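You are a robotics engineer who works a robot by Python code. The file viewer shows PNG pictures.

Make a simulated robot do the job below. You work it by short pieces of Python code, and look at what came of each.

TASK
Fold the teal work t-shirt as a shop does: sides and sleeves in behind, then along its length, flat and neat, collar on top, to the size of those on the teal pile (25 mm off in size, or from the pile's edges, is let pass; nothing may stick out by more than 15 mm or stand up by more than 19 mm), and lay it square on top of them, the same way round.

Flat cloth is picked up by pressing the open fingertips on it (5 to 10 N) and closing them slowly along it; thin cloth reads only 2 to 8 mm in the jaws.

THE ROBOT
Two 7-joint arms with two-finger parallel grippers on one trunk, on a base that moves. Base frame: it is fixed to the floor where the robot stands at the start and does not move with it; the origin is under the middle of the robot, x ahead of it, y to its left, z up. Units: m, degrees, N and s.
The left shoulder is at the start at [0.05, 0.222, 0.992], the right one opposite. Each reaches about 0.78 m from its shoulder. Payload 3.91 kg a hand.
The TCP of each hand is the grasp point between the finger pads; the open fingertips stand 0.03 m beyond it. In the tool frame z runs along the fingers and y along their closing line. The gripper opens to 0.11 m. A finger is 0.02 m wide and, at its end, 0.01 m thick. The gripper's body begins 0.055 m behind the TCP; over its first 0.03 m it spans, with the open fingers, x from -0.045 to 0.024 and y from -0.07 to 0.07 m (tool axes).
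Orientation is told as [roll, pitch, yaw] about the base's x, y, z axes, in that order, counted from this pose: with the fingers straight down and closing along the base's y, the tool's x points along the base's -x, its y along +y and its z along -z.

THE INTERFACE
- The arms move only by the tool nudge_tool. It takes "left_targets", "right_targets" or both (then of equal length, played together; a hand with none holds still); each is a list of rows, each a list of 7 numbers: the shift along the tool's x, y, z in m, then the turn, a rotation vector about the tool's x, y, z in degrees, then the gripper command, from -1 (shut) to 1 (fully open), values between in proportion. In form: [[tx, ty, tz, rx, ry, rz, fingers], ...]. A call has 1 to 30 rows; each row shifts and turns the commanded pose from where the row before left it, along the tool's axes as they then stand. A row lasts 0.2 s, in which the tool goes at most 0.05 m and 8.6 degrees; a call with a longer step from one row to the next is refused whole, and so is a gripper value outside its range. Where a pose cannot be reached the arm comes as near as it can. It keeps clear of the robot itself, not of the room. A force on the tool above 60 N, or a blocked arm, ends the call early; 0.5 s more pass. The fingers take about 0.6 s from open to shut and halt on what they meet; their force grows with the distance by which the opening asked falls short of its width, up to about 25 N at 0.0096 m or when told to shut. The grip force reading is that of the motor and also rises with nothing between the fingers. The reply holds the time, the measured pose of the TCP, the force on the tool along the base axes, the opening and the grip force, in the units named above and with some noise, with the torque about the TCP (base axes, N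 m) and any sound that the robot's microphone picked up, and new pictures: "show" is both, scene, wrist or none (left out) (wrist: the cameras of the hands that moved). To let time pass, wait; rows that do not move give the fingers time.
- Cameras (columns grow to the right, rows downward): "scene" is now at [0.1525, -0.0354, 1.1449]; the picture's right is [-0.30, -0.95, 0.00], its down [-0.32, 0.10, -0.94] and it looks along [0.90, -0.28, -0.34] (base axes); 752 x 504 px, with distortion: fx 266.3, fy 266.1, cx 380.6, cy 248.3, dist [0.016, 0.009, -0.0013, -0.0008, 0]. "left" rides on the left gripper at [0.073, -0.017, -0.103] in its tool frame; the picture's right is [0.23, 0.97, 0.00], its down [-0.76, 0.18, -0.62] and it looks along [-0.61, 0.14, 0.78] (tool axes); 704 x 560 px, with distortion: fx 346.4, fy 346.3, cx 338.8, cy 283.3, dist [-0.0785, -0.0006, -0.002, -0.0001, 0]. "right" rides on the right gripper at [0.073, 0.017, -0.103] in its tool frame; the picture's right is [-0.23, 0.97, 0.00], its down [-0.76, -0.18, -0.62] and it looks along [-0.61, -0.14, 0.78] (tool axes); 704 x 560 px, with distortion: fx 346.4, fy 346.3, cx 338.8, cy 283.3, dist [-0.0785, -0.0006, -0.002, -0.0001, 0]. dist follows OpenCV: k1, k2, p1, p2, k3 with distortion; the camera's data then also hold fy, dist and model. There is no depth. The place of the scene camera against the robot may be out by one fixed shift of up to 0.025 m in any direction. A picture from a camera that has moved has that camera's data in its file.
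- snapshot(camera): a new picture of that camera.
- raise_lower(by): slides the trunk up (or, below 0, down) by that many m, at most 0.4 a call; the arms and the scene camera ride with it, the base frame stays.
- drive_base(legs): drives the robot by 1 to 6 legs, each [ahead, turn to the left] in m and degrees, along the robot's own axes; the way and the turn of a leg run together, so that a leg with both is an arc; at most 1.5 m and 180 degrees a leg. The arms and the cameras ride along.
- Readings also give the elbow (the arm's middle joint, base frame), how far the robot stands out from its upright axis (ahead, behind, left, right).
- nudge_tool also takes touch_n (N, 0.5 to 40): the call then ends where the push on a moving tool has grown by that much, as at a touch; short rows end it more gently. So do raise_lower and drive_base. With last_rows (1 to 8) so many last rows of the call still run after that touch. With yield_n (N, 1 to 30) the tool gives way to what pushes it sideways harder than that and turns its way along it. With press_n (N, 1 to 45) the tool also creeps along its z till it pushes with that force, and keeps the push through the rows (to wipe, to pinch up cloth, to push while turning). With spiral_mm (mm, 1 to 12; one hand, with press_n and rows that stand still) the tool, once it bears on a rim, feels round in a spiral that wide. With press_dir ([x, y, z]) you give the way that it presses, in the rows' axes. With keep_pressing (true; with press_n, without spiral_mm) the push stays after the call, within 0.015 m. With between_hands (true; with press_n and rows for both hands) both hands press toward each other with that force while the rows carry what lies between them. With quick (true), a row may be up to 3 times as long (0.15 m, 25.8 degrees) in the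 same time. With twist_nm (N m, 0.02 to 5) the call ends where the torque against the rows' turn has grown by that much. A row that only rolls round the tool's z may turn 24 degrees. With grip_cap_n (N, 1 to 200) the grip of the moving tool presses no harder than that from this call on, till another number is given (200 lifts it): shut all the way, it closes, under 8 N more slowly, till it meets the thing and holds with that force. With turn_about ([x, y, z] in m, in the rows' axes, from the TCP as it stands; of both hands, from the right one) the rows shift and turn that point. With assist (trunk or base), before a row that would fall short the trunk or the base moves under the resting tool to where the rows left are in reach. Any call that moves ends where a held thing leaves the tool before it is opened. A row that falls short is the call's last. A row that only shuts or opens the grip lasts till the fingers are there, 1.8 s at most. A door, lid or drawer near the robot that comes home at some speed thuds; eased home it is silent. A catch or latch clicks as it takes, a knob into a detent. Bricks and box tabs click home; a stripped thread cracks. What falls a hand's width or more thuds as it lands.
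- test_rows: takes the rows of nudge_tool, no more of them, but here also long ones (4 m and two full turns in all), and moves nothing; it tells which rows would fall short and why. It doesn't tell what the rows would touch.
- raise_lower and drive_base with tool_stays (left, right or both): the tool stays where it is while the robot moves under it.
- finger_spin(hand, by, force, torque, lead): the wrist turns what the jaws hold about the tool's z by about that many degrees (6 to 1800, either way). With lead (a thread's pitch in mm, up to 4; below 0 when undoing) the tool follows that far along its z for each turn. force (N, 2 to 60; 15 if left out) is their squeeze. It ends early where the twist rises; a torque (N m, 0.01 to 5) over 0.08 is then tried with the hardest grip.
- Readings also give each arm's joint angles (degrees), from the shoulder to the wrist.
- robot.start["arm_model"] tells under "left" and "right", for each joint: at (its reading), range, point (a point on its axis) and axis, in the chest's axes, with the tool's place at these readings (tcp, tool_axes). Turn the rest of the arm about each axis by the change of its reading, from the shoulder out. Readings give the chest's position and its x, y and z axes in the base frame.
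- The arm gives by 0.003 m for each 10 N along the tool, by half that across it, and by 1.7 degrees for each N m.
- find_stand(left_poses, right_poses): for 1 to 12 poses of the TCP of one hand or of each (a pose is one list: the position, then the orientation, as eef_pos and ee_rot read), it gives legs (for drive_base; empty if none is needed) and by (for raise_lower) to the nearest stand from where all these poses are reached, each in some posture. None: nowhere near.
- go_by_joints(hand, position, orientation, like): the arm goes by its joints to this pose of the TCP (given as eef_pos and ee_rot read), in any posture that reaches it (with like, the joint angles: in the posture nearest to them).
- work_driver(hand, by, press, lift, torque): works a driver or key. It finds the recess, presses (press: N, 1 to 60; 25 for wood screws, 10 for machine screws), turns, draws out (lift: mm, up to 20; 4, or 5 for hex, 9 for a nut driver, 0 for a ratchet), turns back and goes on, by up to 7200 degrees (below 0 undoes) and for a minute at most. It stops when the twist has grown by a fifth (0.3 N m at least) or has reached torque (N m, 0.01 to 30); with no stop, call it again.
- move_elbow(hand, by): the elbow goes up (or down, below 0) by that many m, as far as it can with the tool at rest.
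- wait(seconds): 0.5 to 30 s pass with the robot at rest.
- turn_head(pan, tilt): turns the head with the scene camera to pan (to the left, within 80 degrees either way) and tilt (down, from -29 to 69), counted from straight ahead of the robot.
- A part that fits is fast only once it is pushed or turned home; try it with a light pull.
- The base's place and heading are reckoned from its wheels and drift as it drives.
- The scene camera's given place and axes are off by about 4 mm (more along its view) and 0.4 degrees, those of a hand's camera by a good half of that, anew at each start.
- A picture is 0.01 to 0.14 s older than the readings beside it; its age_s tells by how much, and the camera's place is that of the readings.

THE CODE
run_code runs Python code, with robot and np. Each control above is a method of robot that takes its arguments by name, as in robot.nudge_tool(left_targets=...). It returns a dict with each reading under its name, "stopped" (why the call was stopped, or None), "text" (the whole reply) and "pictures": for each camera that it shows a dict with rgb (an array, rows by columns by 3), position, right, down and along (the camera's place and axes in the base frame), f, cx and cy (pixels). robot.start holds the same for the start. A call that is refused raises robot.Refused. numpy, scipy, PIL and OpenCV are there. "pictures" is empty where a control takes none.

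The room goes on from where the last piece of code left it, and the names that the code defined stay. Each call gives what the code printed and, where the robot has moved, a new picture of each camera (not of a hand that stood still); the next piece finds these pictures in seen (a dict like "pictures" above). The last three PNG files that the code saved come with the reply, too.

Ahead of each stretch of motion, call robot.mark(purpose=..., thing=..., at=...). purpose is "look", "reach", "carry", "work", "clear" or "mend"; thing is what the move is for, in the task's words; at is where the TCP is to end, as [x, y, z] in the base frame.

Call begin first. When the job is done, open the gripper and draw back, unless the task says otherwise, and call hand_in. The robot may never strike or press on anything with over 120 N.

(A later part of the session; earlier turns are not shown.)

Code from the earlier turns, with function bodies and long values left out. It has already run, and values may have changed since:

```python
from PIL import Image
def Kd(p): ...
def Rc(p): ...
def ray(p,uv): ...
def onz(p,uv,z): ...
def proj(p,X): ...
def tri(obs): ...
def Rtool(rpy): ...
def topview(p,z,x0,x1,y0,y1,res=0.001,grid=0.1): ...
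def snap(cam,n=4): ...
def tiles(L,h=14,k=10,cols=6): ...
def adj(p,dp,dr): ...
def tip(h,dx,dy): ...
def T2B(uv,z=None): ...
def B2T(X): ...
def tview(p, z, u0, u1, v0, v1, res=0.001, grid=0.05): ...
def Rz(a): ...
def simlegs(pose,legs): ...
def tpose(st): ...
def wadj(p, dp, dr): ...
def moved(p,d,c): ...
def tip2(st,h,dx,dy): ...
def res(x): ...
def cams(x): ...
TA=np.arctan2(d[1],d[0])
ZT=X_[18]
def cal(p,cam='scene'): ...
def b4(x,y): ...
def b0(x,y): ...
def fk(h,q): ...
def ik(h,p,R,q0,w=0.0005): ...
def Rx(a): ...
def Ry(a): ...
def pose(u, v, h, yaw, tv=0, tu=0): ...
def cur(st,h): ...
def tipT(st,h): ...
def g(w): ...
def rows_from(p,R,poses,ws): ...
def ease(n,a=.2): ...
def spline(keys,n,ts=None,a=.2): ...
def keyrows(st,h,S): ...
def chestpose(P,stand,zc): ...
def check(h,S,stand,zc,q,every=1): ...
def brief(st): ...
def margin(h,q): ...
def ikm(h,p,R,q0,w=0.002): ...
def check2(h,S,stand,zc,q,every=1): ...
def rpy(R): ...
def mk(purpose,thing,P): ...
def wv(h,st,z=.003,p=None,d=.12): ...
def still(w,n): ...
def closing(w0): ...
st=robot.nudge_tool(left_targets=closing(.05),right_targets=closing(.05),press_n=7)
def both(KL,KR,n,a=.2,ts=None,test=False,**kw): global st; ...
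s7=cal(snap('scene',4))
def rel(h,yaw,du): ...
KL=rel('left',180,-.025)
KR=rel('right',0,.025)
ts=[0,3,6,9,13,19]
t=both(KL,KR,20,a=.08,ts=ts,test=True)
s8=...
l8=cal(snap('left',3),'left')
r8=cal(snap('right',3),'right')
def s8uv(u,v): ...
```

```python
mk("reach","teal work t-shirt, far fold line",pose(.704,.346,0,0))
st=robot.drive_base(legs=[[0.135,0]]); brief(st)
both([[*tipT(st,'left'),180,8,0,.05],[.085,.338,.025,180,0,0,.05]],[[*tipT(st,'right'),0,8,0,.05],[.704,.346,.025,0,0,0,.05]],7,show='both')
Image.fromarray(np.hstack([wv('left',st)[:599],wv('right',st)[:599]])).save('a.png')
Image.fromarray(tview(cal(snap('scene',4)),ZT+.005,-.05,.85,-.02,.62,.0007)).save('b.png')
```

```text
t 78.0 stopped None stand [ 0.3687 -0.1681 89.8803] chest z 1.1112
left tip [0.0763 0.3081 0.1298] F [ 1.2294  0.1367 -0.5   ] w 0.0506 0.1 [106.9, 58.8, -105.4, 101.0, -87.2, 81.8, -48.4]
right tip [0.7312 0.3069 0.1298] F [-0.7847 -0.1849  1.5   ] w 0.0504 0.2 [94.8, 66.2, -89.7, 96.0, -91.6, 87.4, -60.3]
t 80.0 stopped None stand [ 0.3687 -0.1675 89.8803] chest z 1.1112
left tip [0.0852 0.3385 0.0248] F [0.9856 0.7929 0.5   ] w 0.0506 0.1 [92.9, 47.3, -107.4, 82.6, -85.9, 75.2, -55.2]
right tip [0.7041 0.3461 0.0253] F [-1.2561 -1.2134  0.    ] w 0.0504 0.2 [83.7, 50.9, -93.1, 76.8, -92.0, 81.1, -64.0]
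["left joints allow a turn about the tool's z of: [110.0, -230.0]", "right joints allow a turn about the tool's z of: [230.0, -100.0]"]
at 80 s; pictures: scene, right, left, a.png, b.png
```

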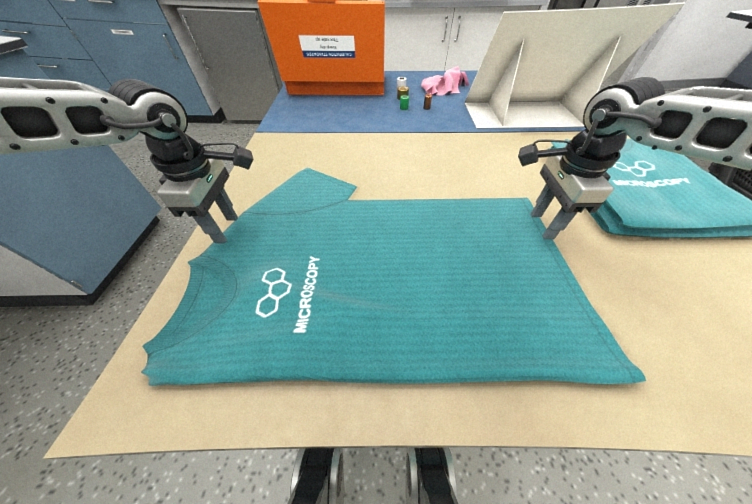

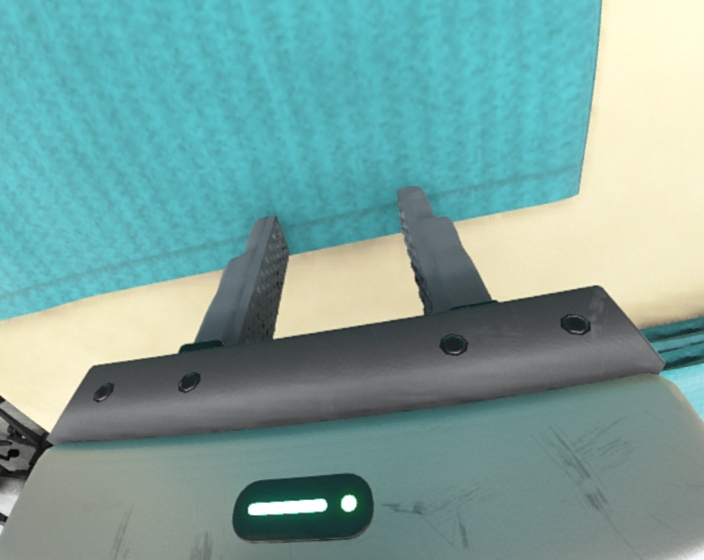

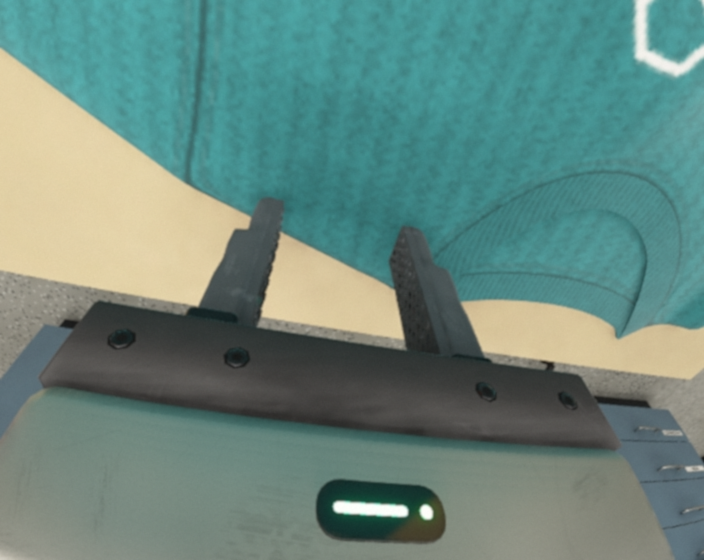

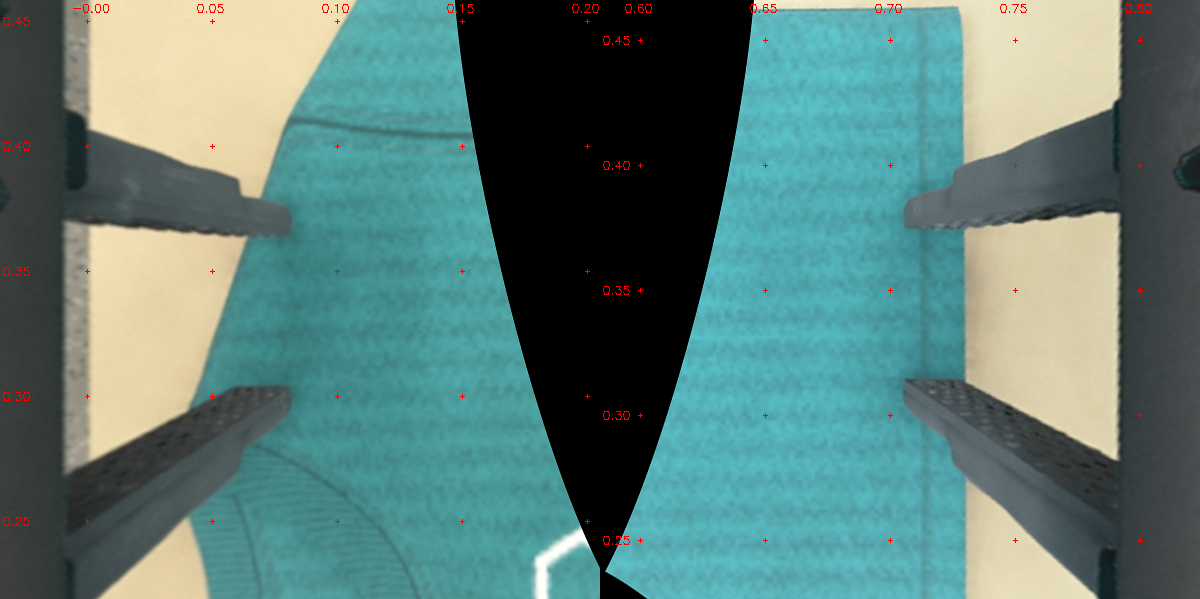

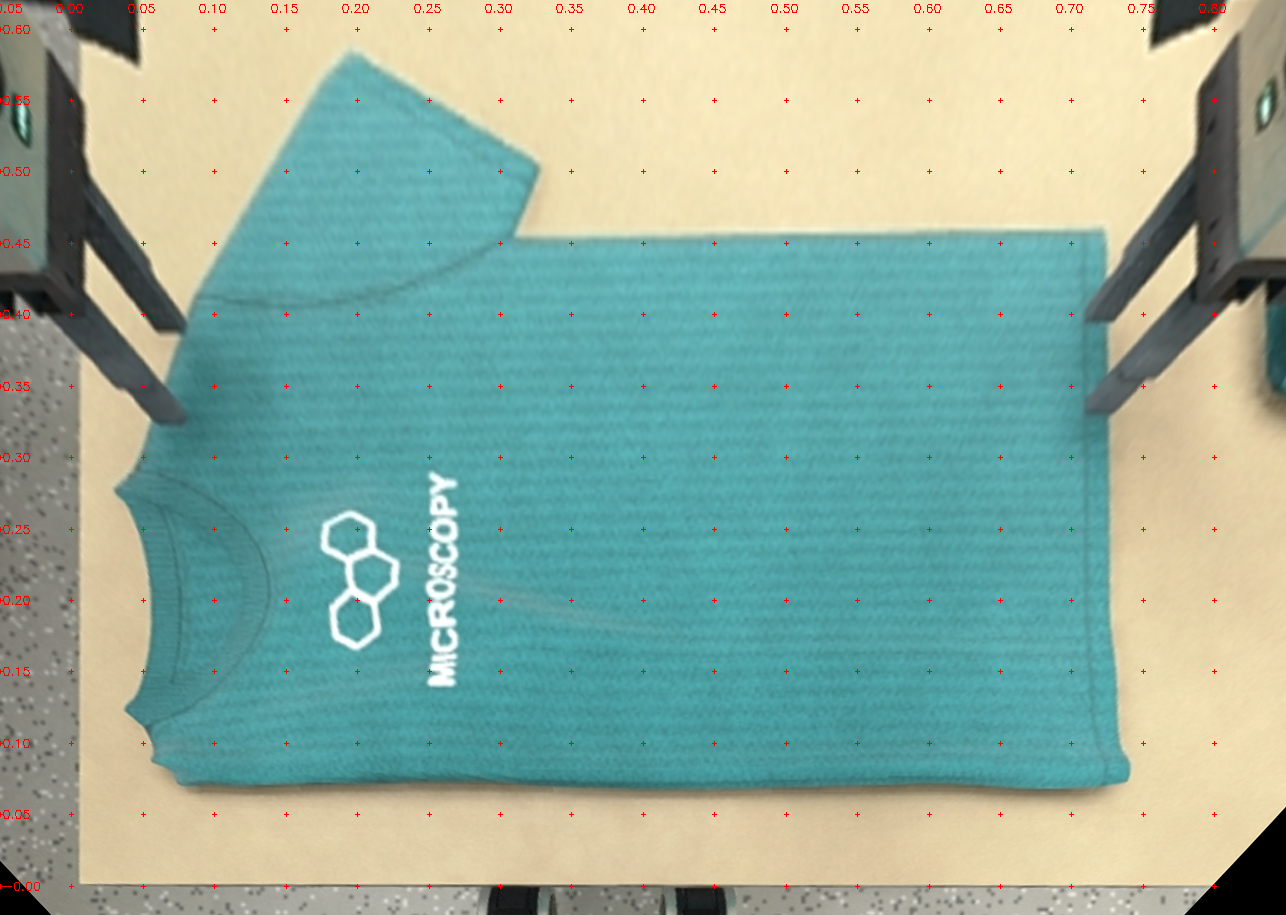

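```python
d=[[0,0,.009,0,0,0,g(.05)],[0,0,.008,0,0,0,g(.05)]]
st=robot.nudge_tool(left_targets=d,right_targets=d)
c=still(.05,3)+[[0,0,0,0,0,0,g(w)] for w in (.04,.029,.018,.008,0)]
st=robot.nudge_tool(left_targets=c,right_targets=c,press_n=7); brief(st)
Image.fromarray(tview(cal(snap('scene',4)),ZT+.005,-.05,.85,-.02,.62,.0007)).save('b.png')
```

```text
t 83.9 stopped None stand [ 0.3687 -0.1675 89.8803] chest z 1.1112
left tip [0.0856 0.3391 0.0035] F [1.757  0.4394 6.6   ] w 0.0044 15.2 [90.2, 46.4, -107.6, 81.2, -87.0, 72.7, -55.6]
right tip [0.7036 0.3462 0.0039] F [-1.3658 -2.641   5.8   ] w 0.0035 24.6 [81.3, 49.9, -93.5, 75.4, -93.1, 78.8, -64.3]
["left joints allow a turn about the tool's z of: [110.0, -230.0]", "right joints allow a turn about the tool's z of: [230.0, -100.0]"]
at 84 s; pictures: scene, right, left, b.png
```

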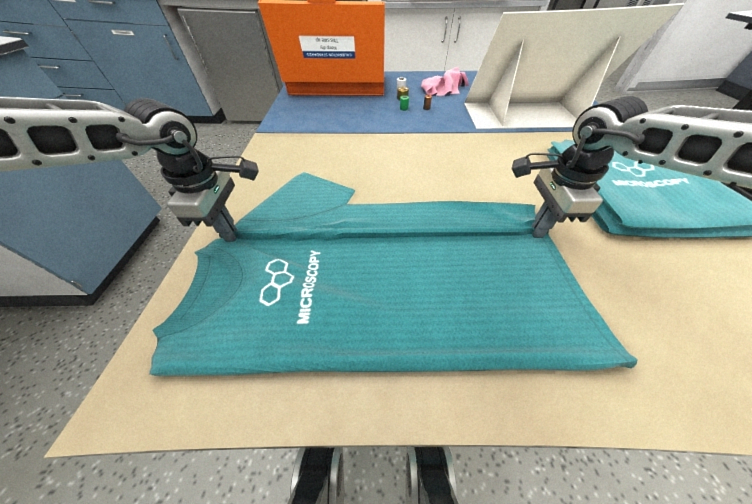

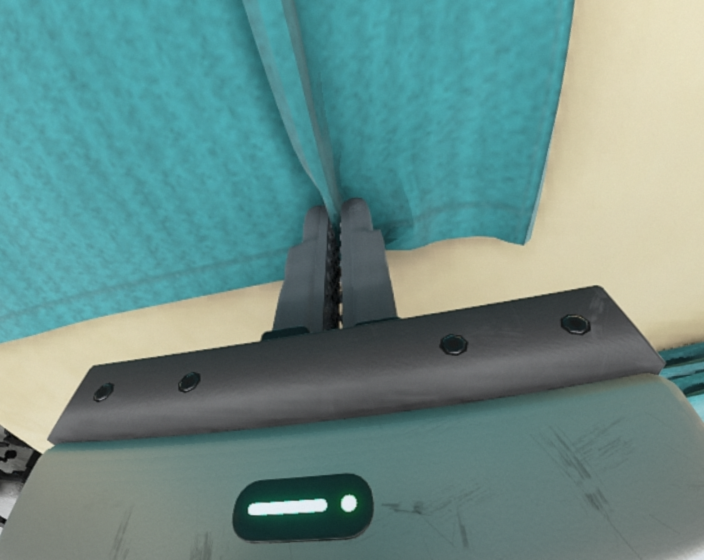

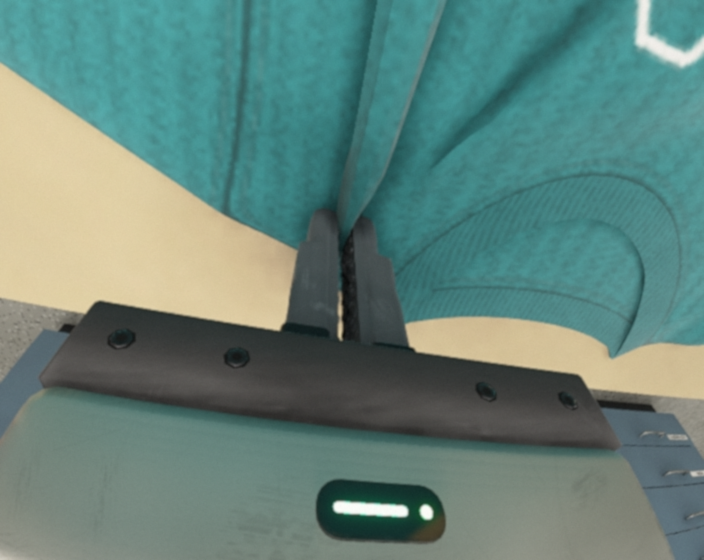

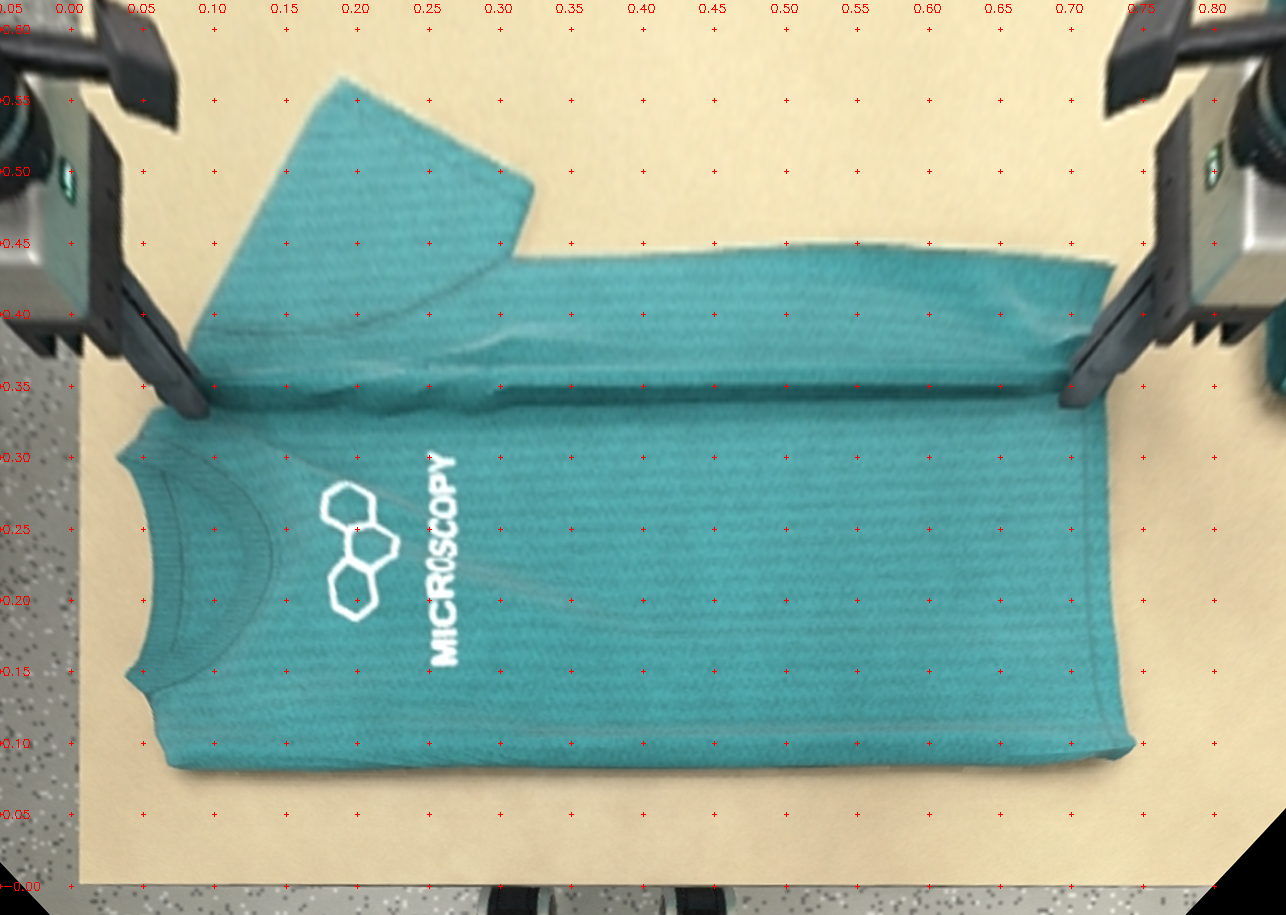

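```python
mk("work","teal work t-shirt, far side folded in behind",pose(.704,.335,.016,0,-27))
uL,uR=.0835,.7055
KL=[[*tipT(st,'left'),180,0,0,0],[uL,.322,.045,180,0,0,0],[uL,.235,.15,180,0,0,0],[uL,.15,.225,180,2,0,0],[uL,.098,.256,180,4,0,0]]
KR=[[*tipT(st,'right'),0,0,0,0],[uR,.329,.045,0,0,0,0],[uR,.242,.15,0,0,0,0],[uR,.157,.225,0,2,0,0],[uR,.105,.256,0,4,0,0]]
t=both(KL,KR,24,test=True); print(t)
if 'every row' in t: both(KL,KR,24)
```

```text
every row is in reach
t 89.0 stopped None stand [ 0.3687 -0.1675 89.8803] chest z 1.1102
left tip [0.0842 0.0968 0.2524] F [ 1.674   0.0885 -1.3   ] w 0.0044 15.9 [126.5, 79.3, -87.6, 134.4, -60.4, 109.4, -29.2]
right tip [0.7065 0.1055 0.2526] F [-1.465  -0.6509 -1.6   ] w 0.0035 24.5 [108.5, 85.9, -70.6, 128.8, -66.1, 114.8, -41.8]
["left joints allow a turn about the tool's z of: [140.0, -200.0]", "right joints allow a turn about the tool's z of: [210.0, -130.0]"]
at 89 s; pictures: scene, right, left
```

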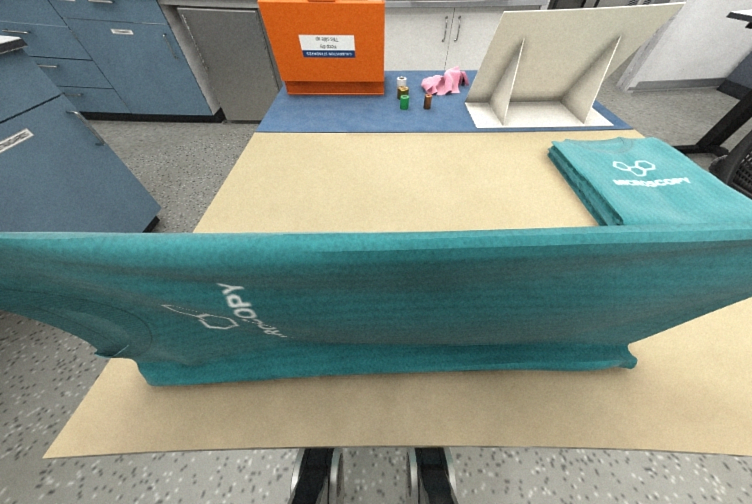

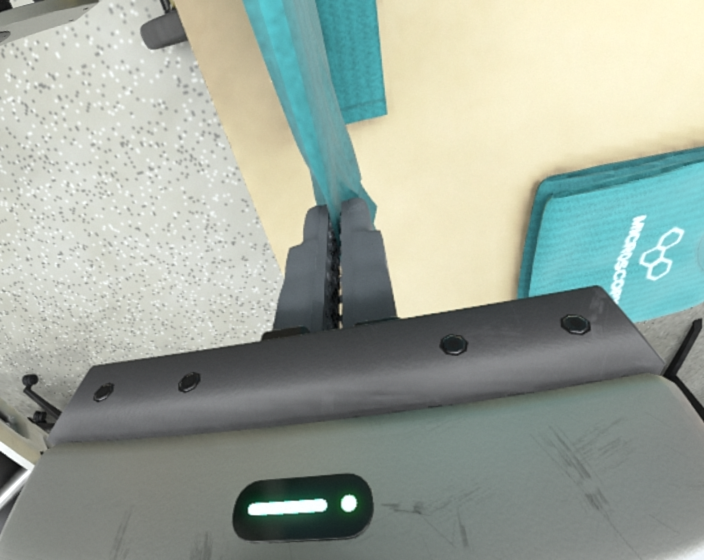

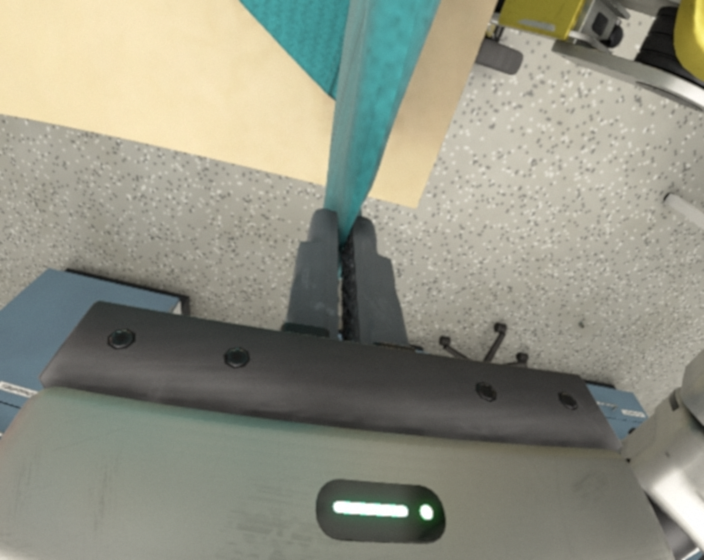

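```python
l9=cal(snap('left',3),'left'); r9=cal(snap('right',3),'right'); s9=cal(snap('scene',4))
Image.fromarray(np.hstack([tview(l9,ZT+.004,-.02,.25,0.0,.4,.0005,.05),tview(r9,ZT+.004,.52,.85,0.0,.4,.0005,.05)])).save('a.png')
Image.fromarray(np.hstack([l9['rgb'][0:260,200:470],r9['rgb'][0:260,200:470]])).resize((1620,780),Image.LANCZOS).save('b.png')
Image.fromarray(tview(s9,ZT+.005,-.05,.85,-.02,.3,.0006)).save('c.png')
```

```text
at 90 s; pictures: a.png, b.png, c.png
```

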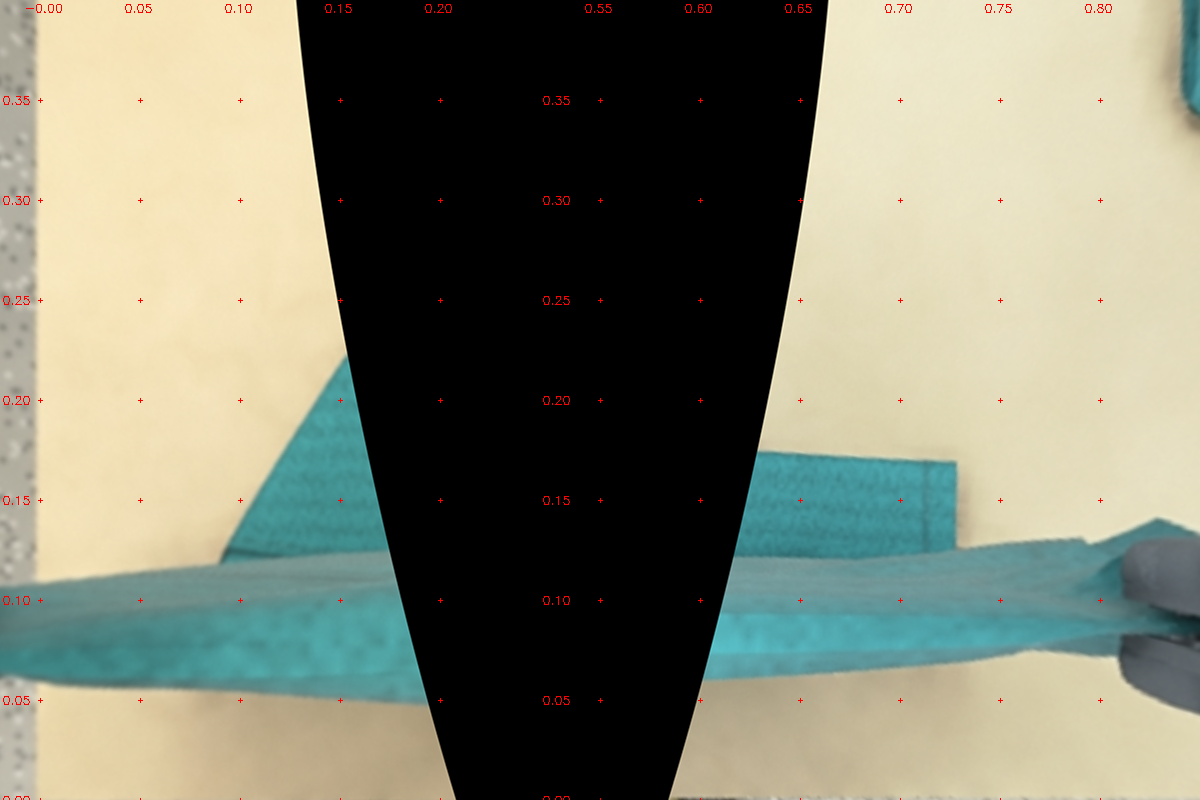

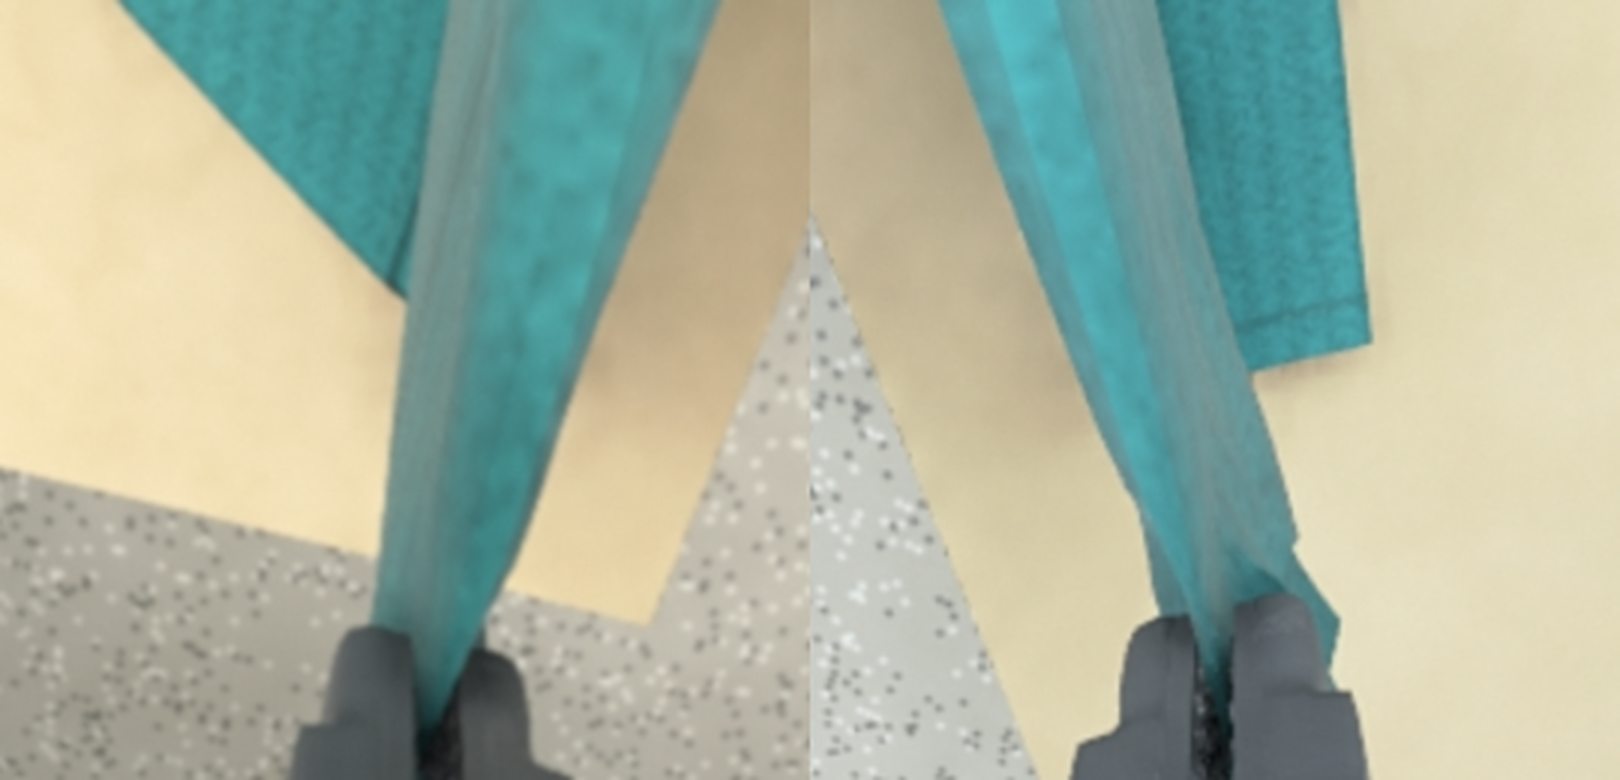

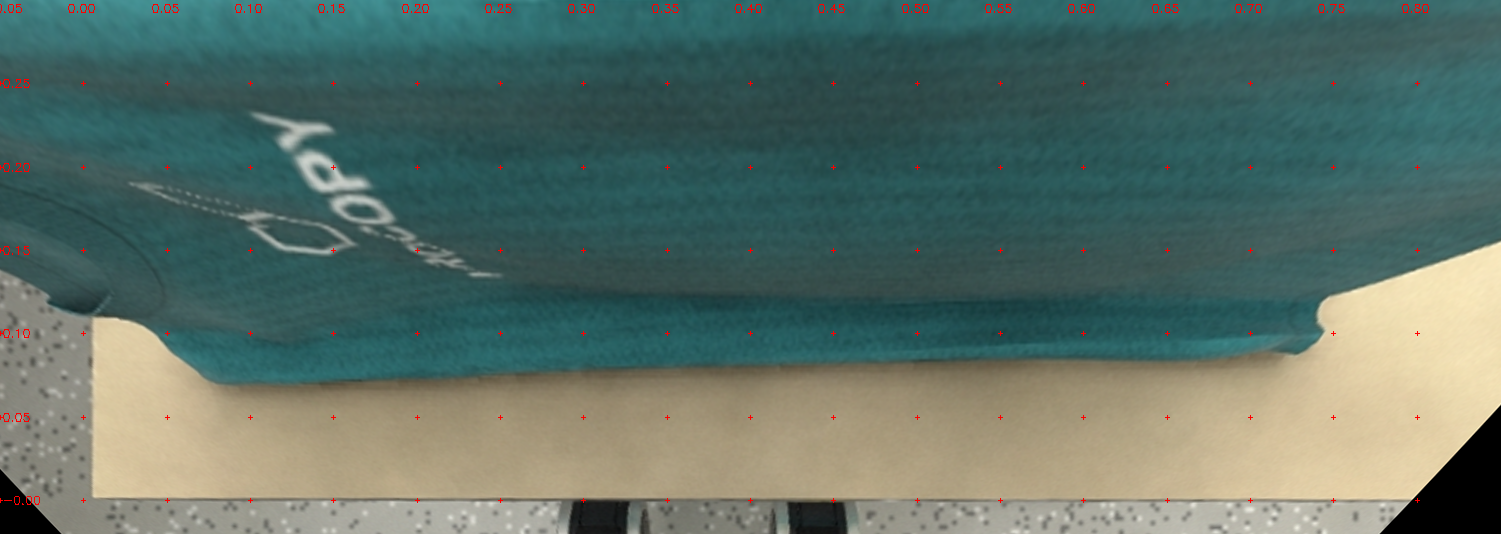

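```python
def onv(p,uv,v):
    r=ray(p,uv); o=B2T(p['position']); rr=r@Rz(np.degrees(TA)); return o+rr*((v-o[1])/rr[:,1])[:,None]-[0,0,ZT]
print('now',onv(s9,[(0,232),(100,233),(200,233),(380,231),(560,228),(751,224)],.105))
print('B1',onv(s7,[(203,47),(270,55),(330,58),(380,57),(480,54),(572,51)],.367))
print('B1 tip',onv(s7,[(298.5,177.5),(354,147),(345,122)],.36))
```

```text
now [[0.1298 0.105  0.2612]
 [0.1896 0.105  0.2607]
 [0.256  0.105  0.2608]
 [0.3823 0.105  0.2626]
 [0.508  0.105  0.2647]
 [0.6292 0.105  0.2666]]
B1 [[0.0987 0.367  0.2729]
 [0.2017 0.367  0.2647]
 [0.2994 0.367  0.2617]
 [0.3824 0.367  0.2634]
 [0.5471 0.367  0.2667]
 [0.6952 0.367  0.268 ]]
B1 tip [[0.1943 0.36   0.0341]
 [0.3278 0.36   0.1093]
 [0.3143 0.36   0.1609]]
at 90 s; pictures: none, as the robot has not moved
```

```python
KL=[[*tipT(st,'left'),180,4,0,0],[uL,.128,.224,180,3,0,0],[uL,.222,.122,180,-10,0,0],[uL,.298,.044,180,-23,0,0],[uL,.326,.018,180,-27,0,0]]
KR=[[*tipT(st,'right'),0,4,0,0],[uR,.134,.224,0,3,0,0],[uR,.228,.122,0,-10,0,0],[uR,.304,.044,0,-23,0,0],[uR,.332,.018,0,-27,0,0]]
t=both(KL,KR,28,a=.15,test=True); print(t)
if 'every row' in t:
    both(KL,KR,28,a=.15)
    Image.fromarray(tview(cal(snap('scene',4)),ZT+.008,-.05,.85,-.02,.5,.0006)).save('a.png')
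```

```text
every row is in reach
t 95.8 stopped None stand [ 0.3687 -0.1675 89.8803] chest z 1.1113
left tip [0.0835 0.3266 0.0181] F [ 1.8855  0.3805 -0.2   ] w 0.0044 15.3 [86.4, 28.0, -107.6, 45.0, -71.1, 100.0, -74.3]
right tip [0.707  0.3312 0.0176] F [-2.2684 -3.0829  0.    ] w 0.0035 25.3 [81.3, 28.0, -95.1, 34.3, -84.3, 105.4, -83.9]
["left joints allow a turn about the tool's z of: [90.0, -250.0]", "right joints allow a turn about the tool's z of: [250.0, -80.0]"]
at 96 s; pictures: scene, right, left, a.png
```

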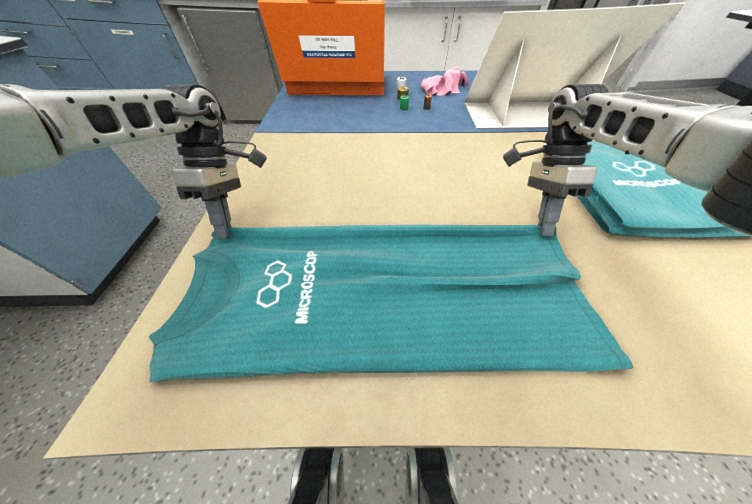

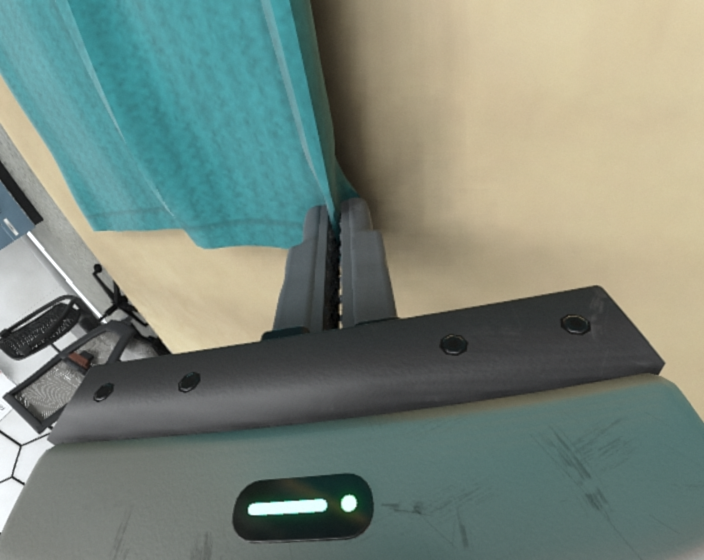

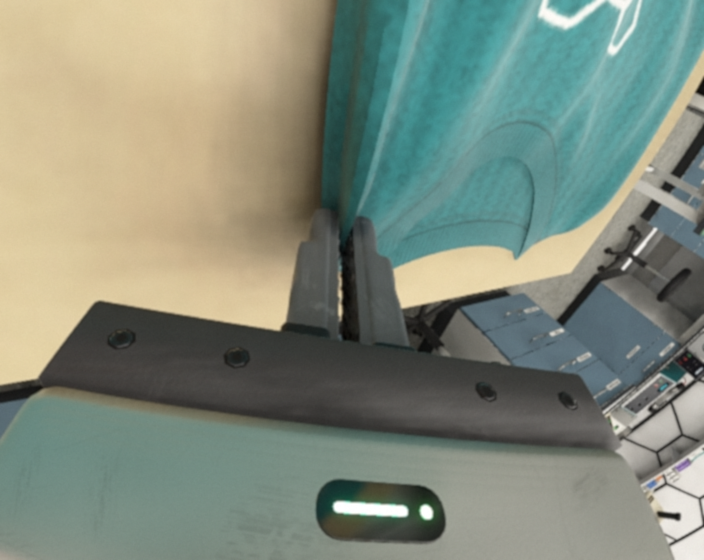

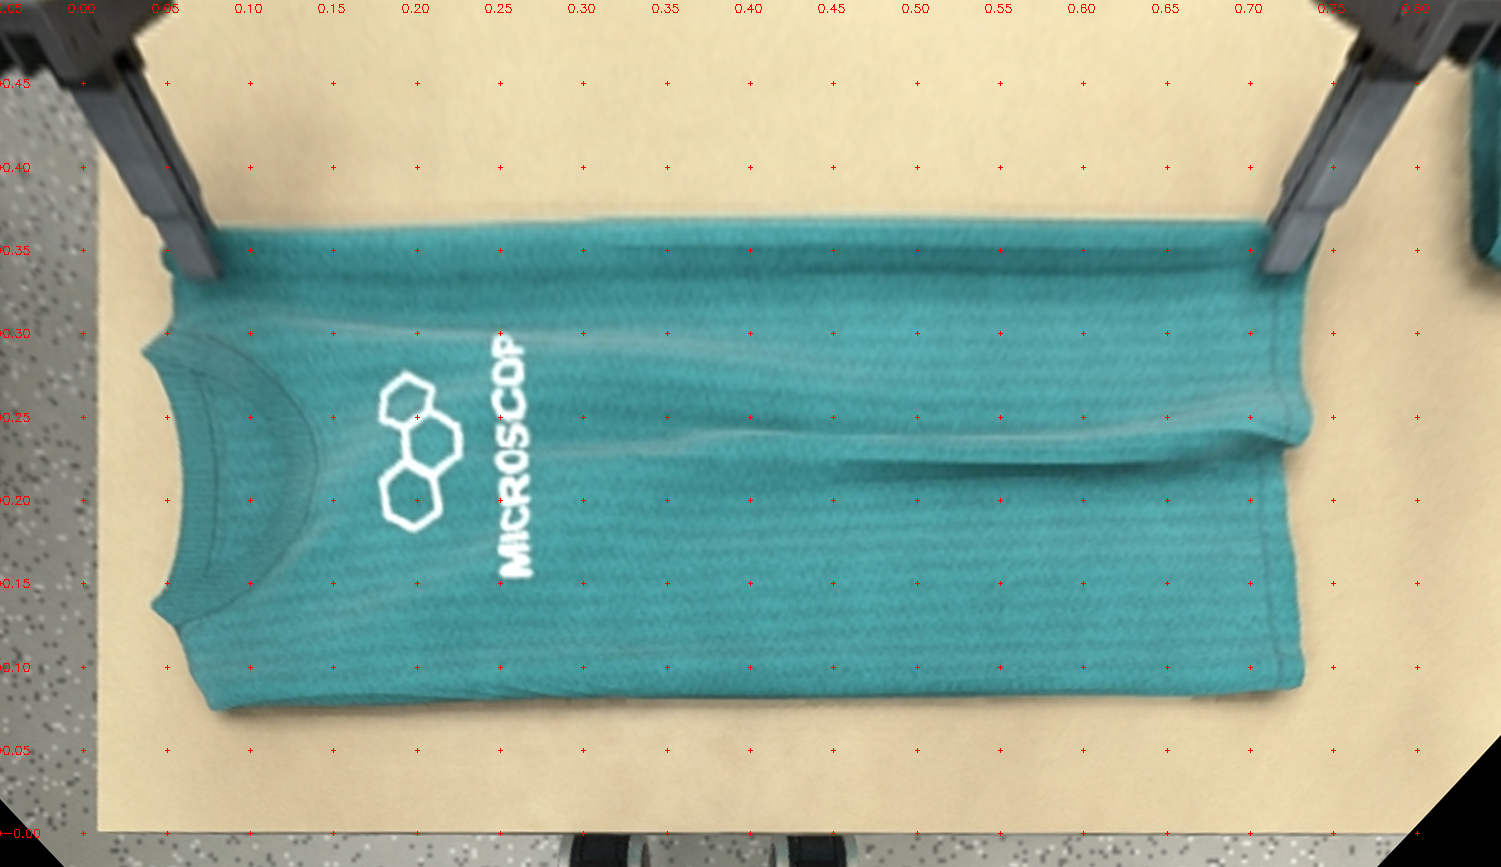

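```python
KL=[[*tipT(st,'left'),180,-27,0,0],[uL-.001,.340,.016,180,-25,0,0]]
KR=[[*tipT(st,'right'),0,-27,0,0],[uR+.002,.351,.016,0,-23,0,0]]
t=both(KL,KR,6,test=True); print(t)
if 'every row' in t:
    both(KL,KR,6)
    Image.fromarray(tview(cal(snap('scene',4)),ZT+.008,-.05,.85,-.02,.5,.0006)).save('a.png')
```

```text
every row is in reach
t 99.4 stopped None stand [ 0.3687 -0.1675 89.8803] chest z 1.1113
left tip [0.082  0.34   0.0158] F [1.3016 0.8036 0.5   ] w 0.0044 15.2 [85.7, 25.6, -107.4, 39.7, -71.7, 99.4, -77.0]
right tip [0.7079 0.3504 0.0152] F [-4.2398 -0.935   1.6   ] w 0.0035 24.9 [81.4, 25.3, -94.6, 28.0, -84.9, 102.5, -87.6]
["left joints allow a turn about the tool's z of: [90.0, -250.0]", "right joints allow a turn about the tool's z of: [260.0, -80.0]"]
at 99 s; pictures: scene, right, left, a.png
```

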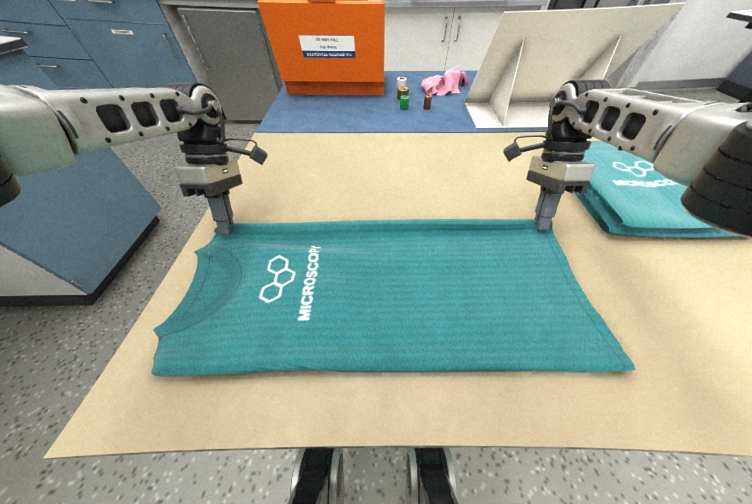

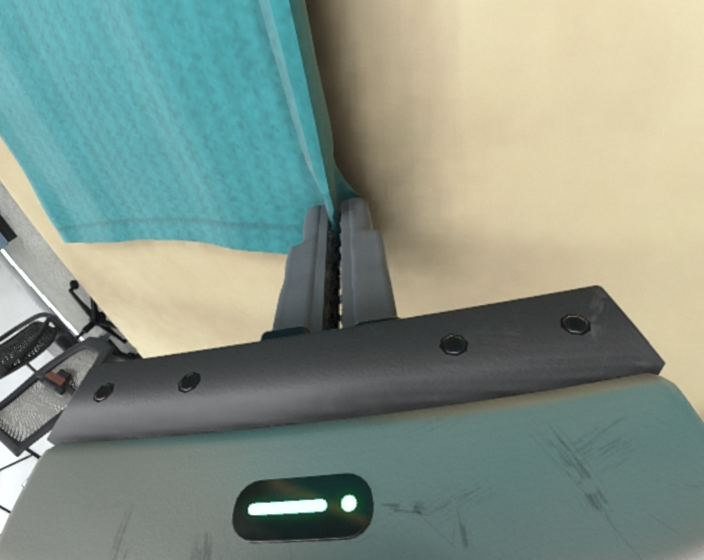

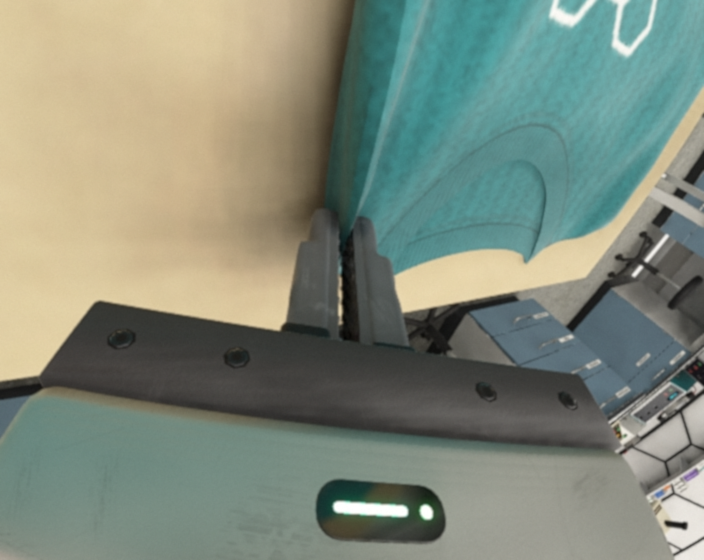

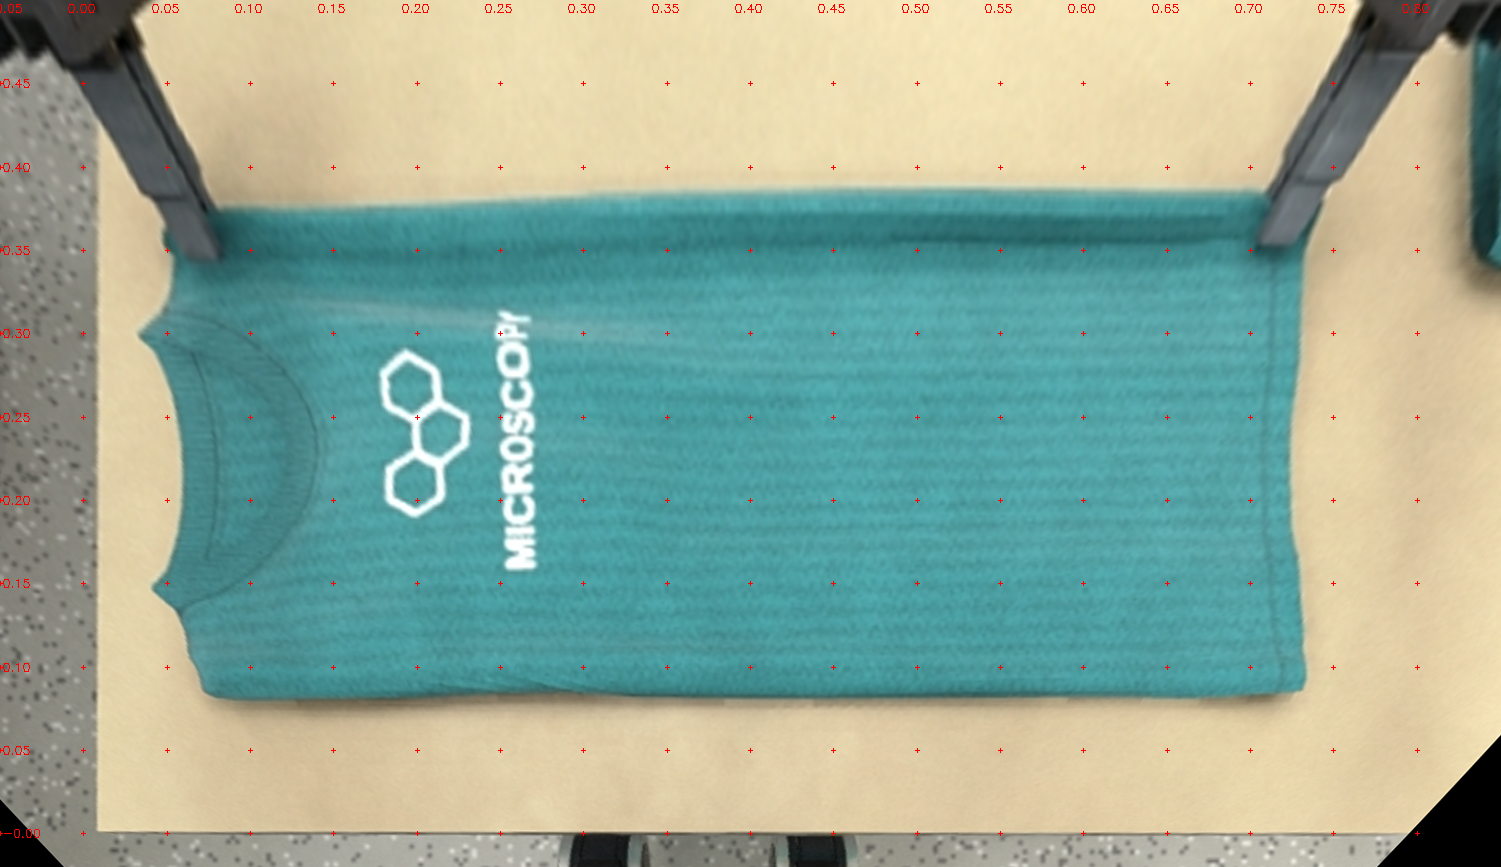

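```python
mk("clear","teal work t-shirt",pose(.69,.31,.15,0,0))
def rel2(h,yaw,du,tv):
    t=tipT(st,h); u=t[0]
    return [[*t,yaw,tv,0,0.004],[u,t[1],t[2],yaw,tv,0,.022],[u+du*.3,t[1]+.008,t[2]+.012,yaw,tv+4,0,.024],[u+du,t[1]+.018,t[2]+.035,yaw,tv+10,0,.03],[u+du,t[1]+.01,.10,yaw,-5,0,.045],[u-du*.6,.31,.15,yaw,0,0,.05]]
KL=rel2('left',180,-.025,-25); KR=rel2('right',0,.025,-23); ts=[0,3,6,9,13,18]
t=both(KL,KR,19,a=.08,ts=ts,test=True); print(t)
if 'every row' in t:
    both(KL,KR,19,a=.08,ts=ts)
    s10=cal(snap('scene',6)); l10=cal(snap('left',3),'left'); r10=cal(snap('right',3),'right')
    Image.fromarray(tview(s10,ZT+.008,-.05,.85,-.02,.5,.0006)).save('a.png')
    Image.fromarray(np.hstack([tview(l10,ZT+.008,-.02,.25,0.02,.48,.0005,.05),tview(r10,ZT+.008,.58,.95,0.02,.48,.0005,.05)])).save('b.png')
```

```text
every row is in reach
t 103.7 stopped None stand [ 0.3687 -0.1675 89.8803] chest z 1.111
left tip [0.097  0.3097 0.1498] F [1.0901 0.5116 0.3   ] w 0.0506 0.1 [108.1, 51.1, -104.7, 92.2, -78.9, 89.4, -50.0]
right tip [0.6925 0.3094 0.1505] F [-0.4954 -1.2508 -0.3   ] w 0.0506 0.0 [97.6, 56.6, -89.8, 89.5, -86.3, 96.6, -57.2]
["left joints allow a turn about the tool's z of: [120.0, -220.0]", "right joints allow a turn about the tool's z of: [230.0, -110.0]"]
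at 104 s; pictures: scene, right, left, a.png, b.png
```

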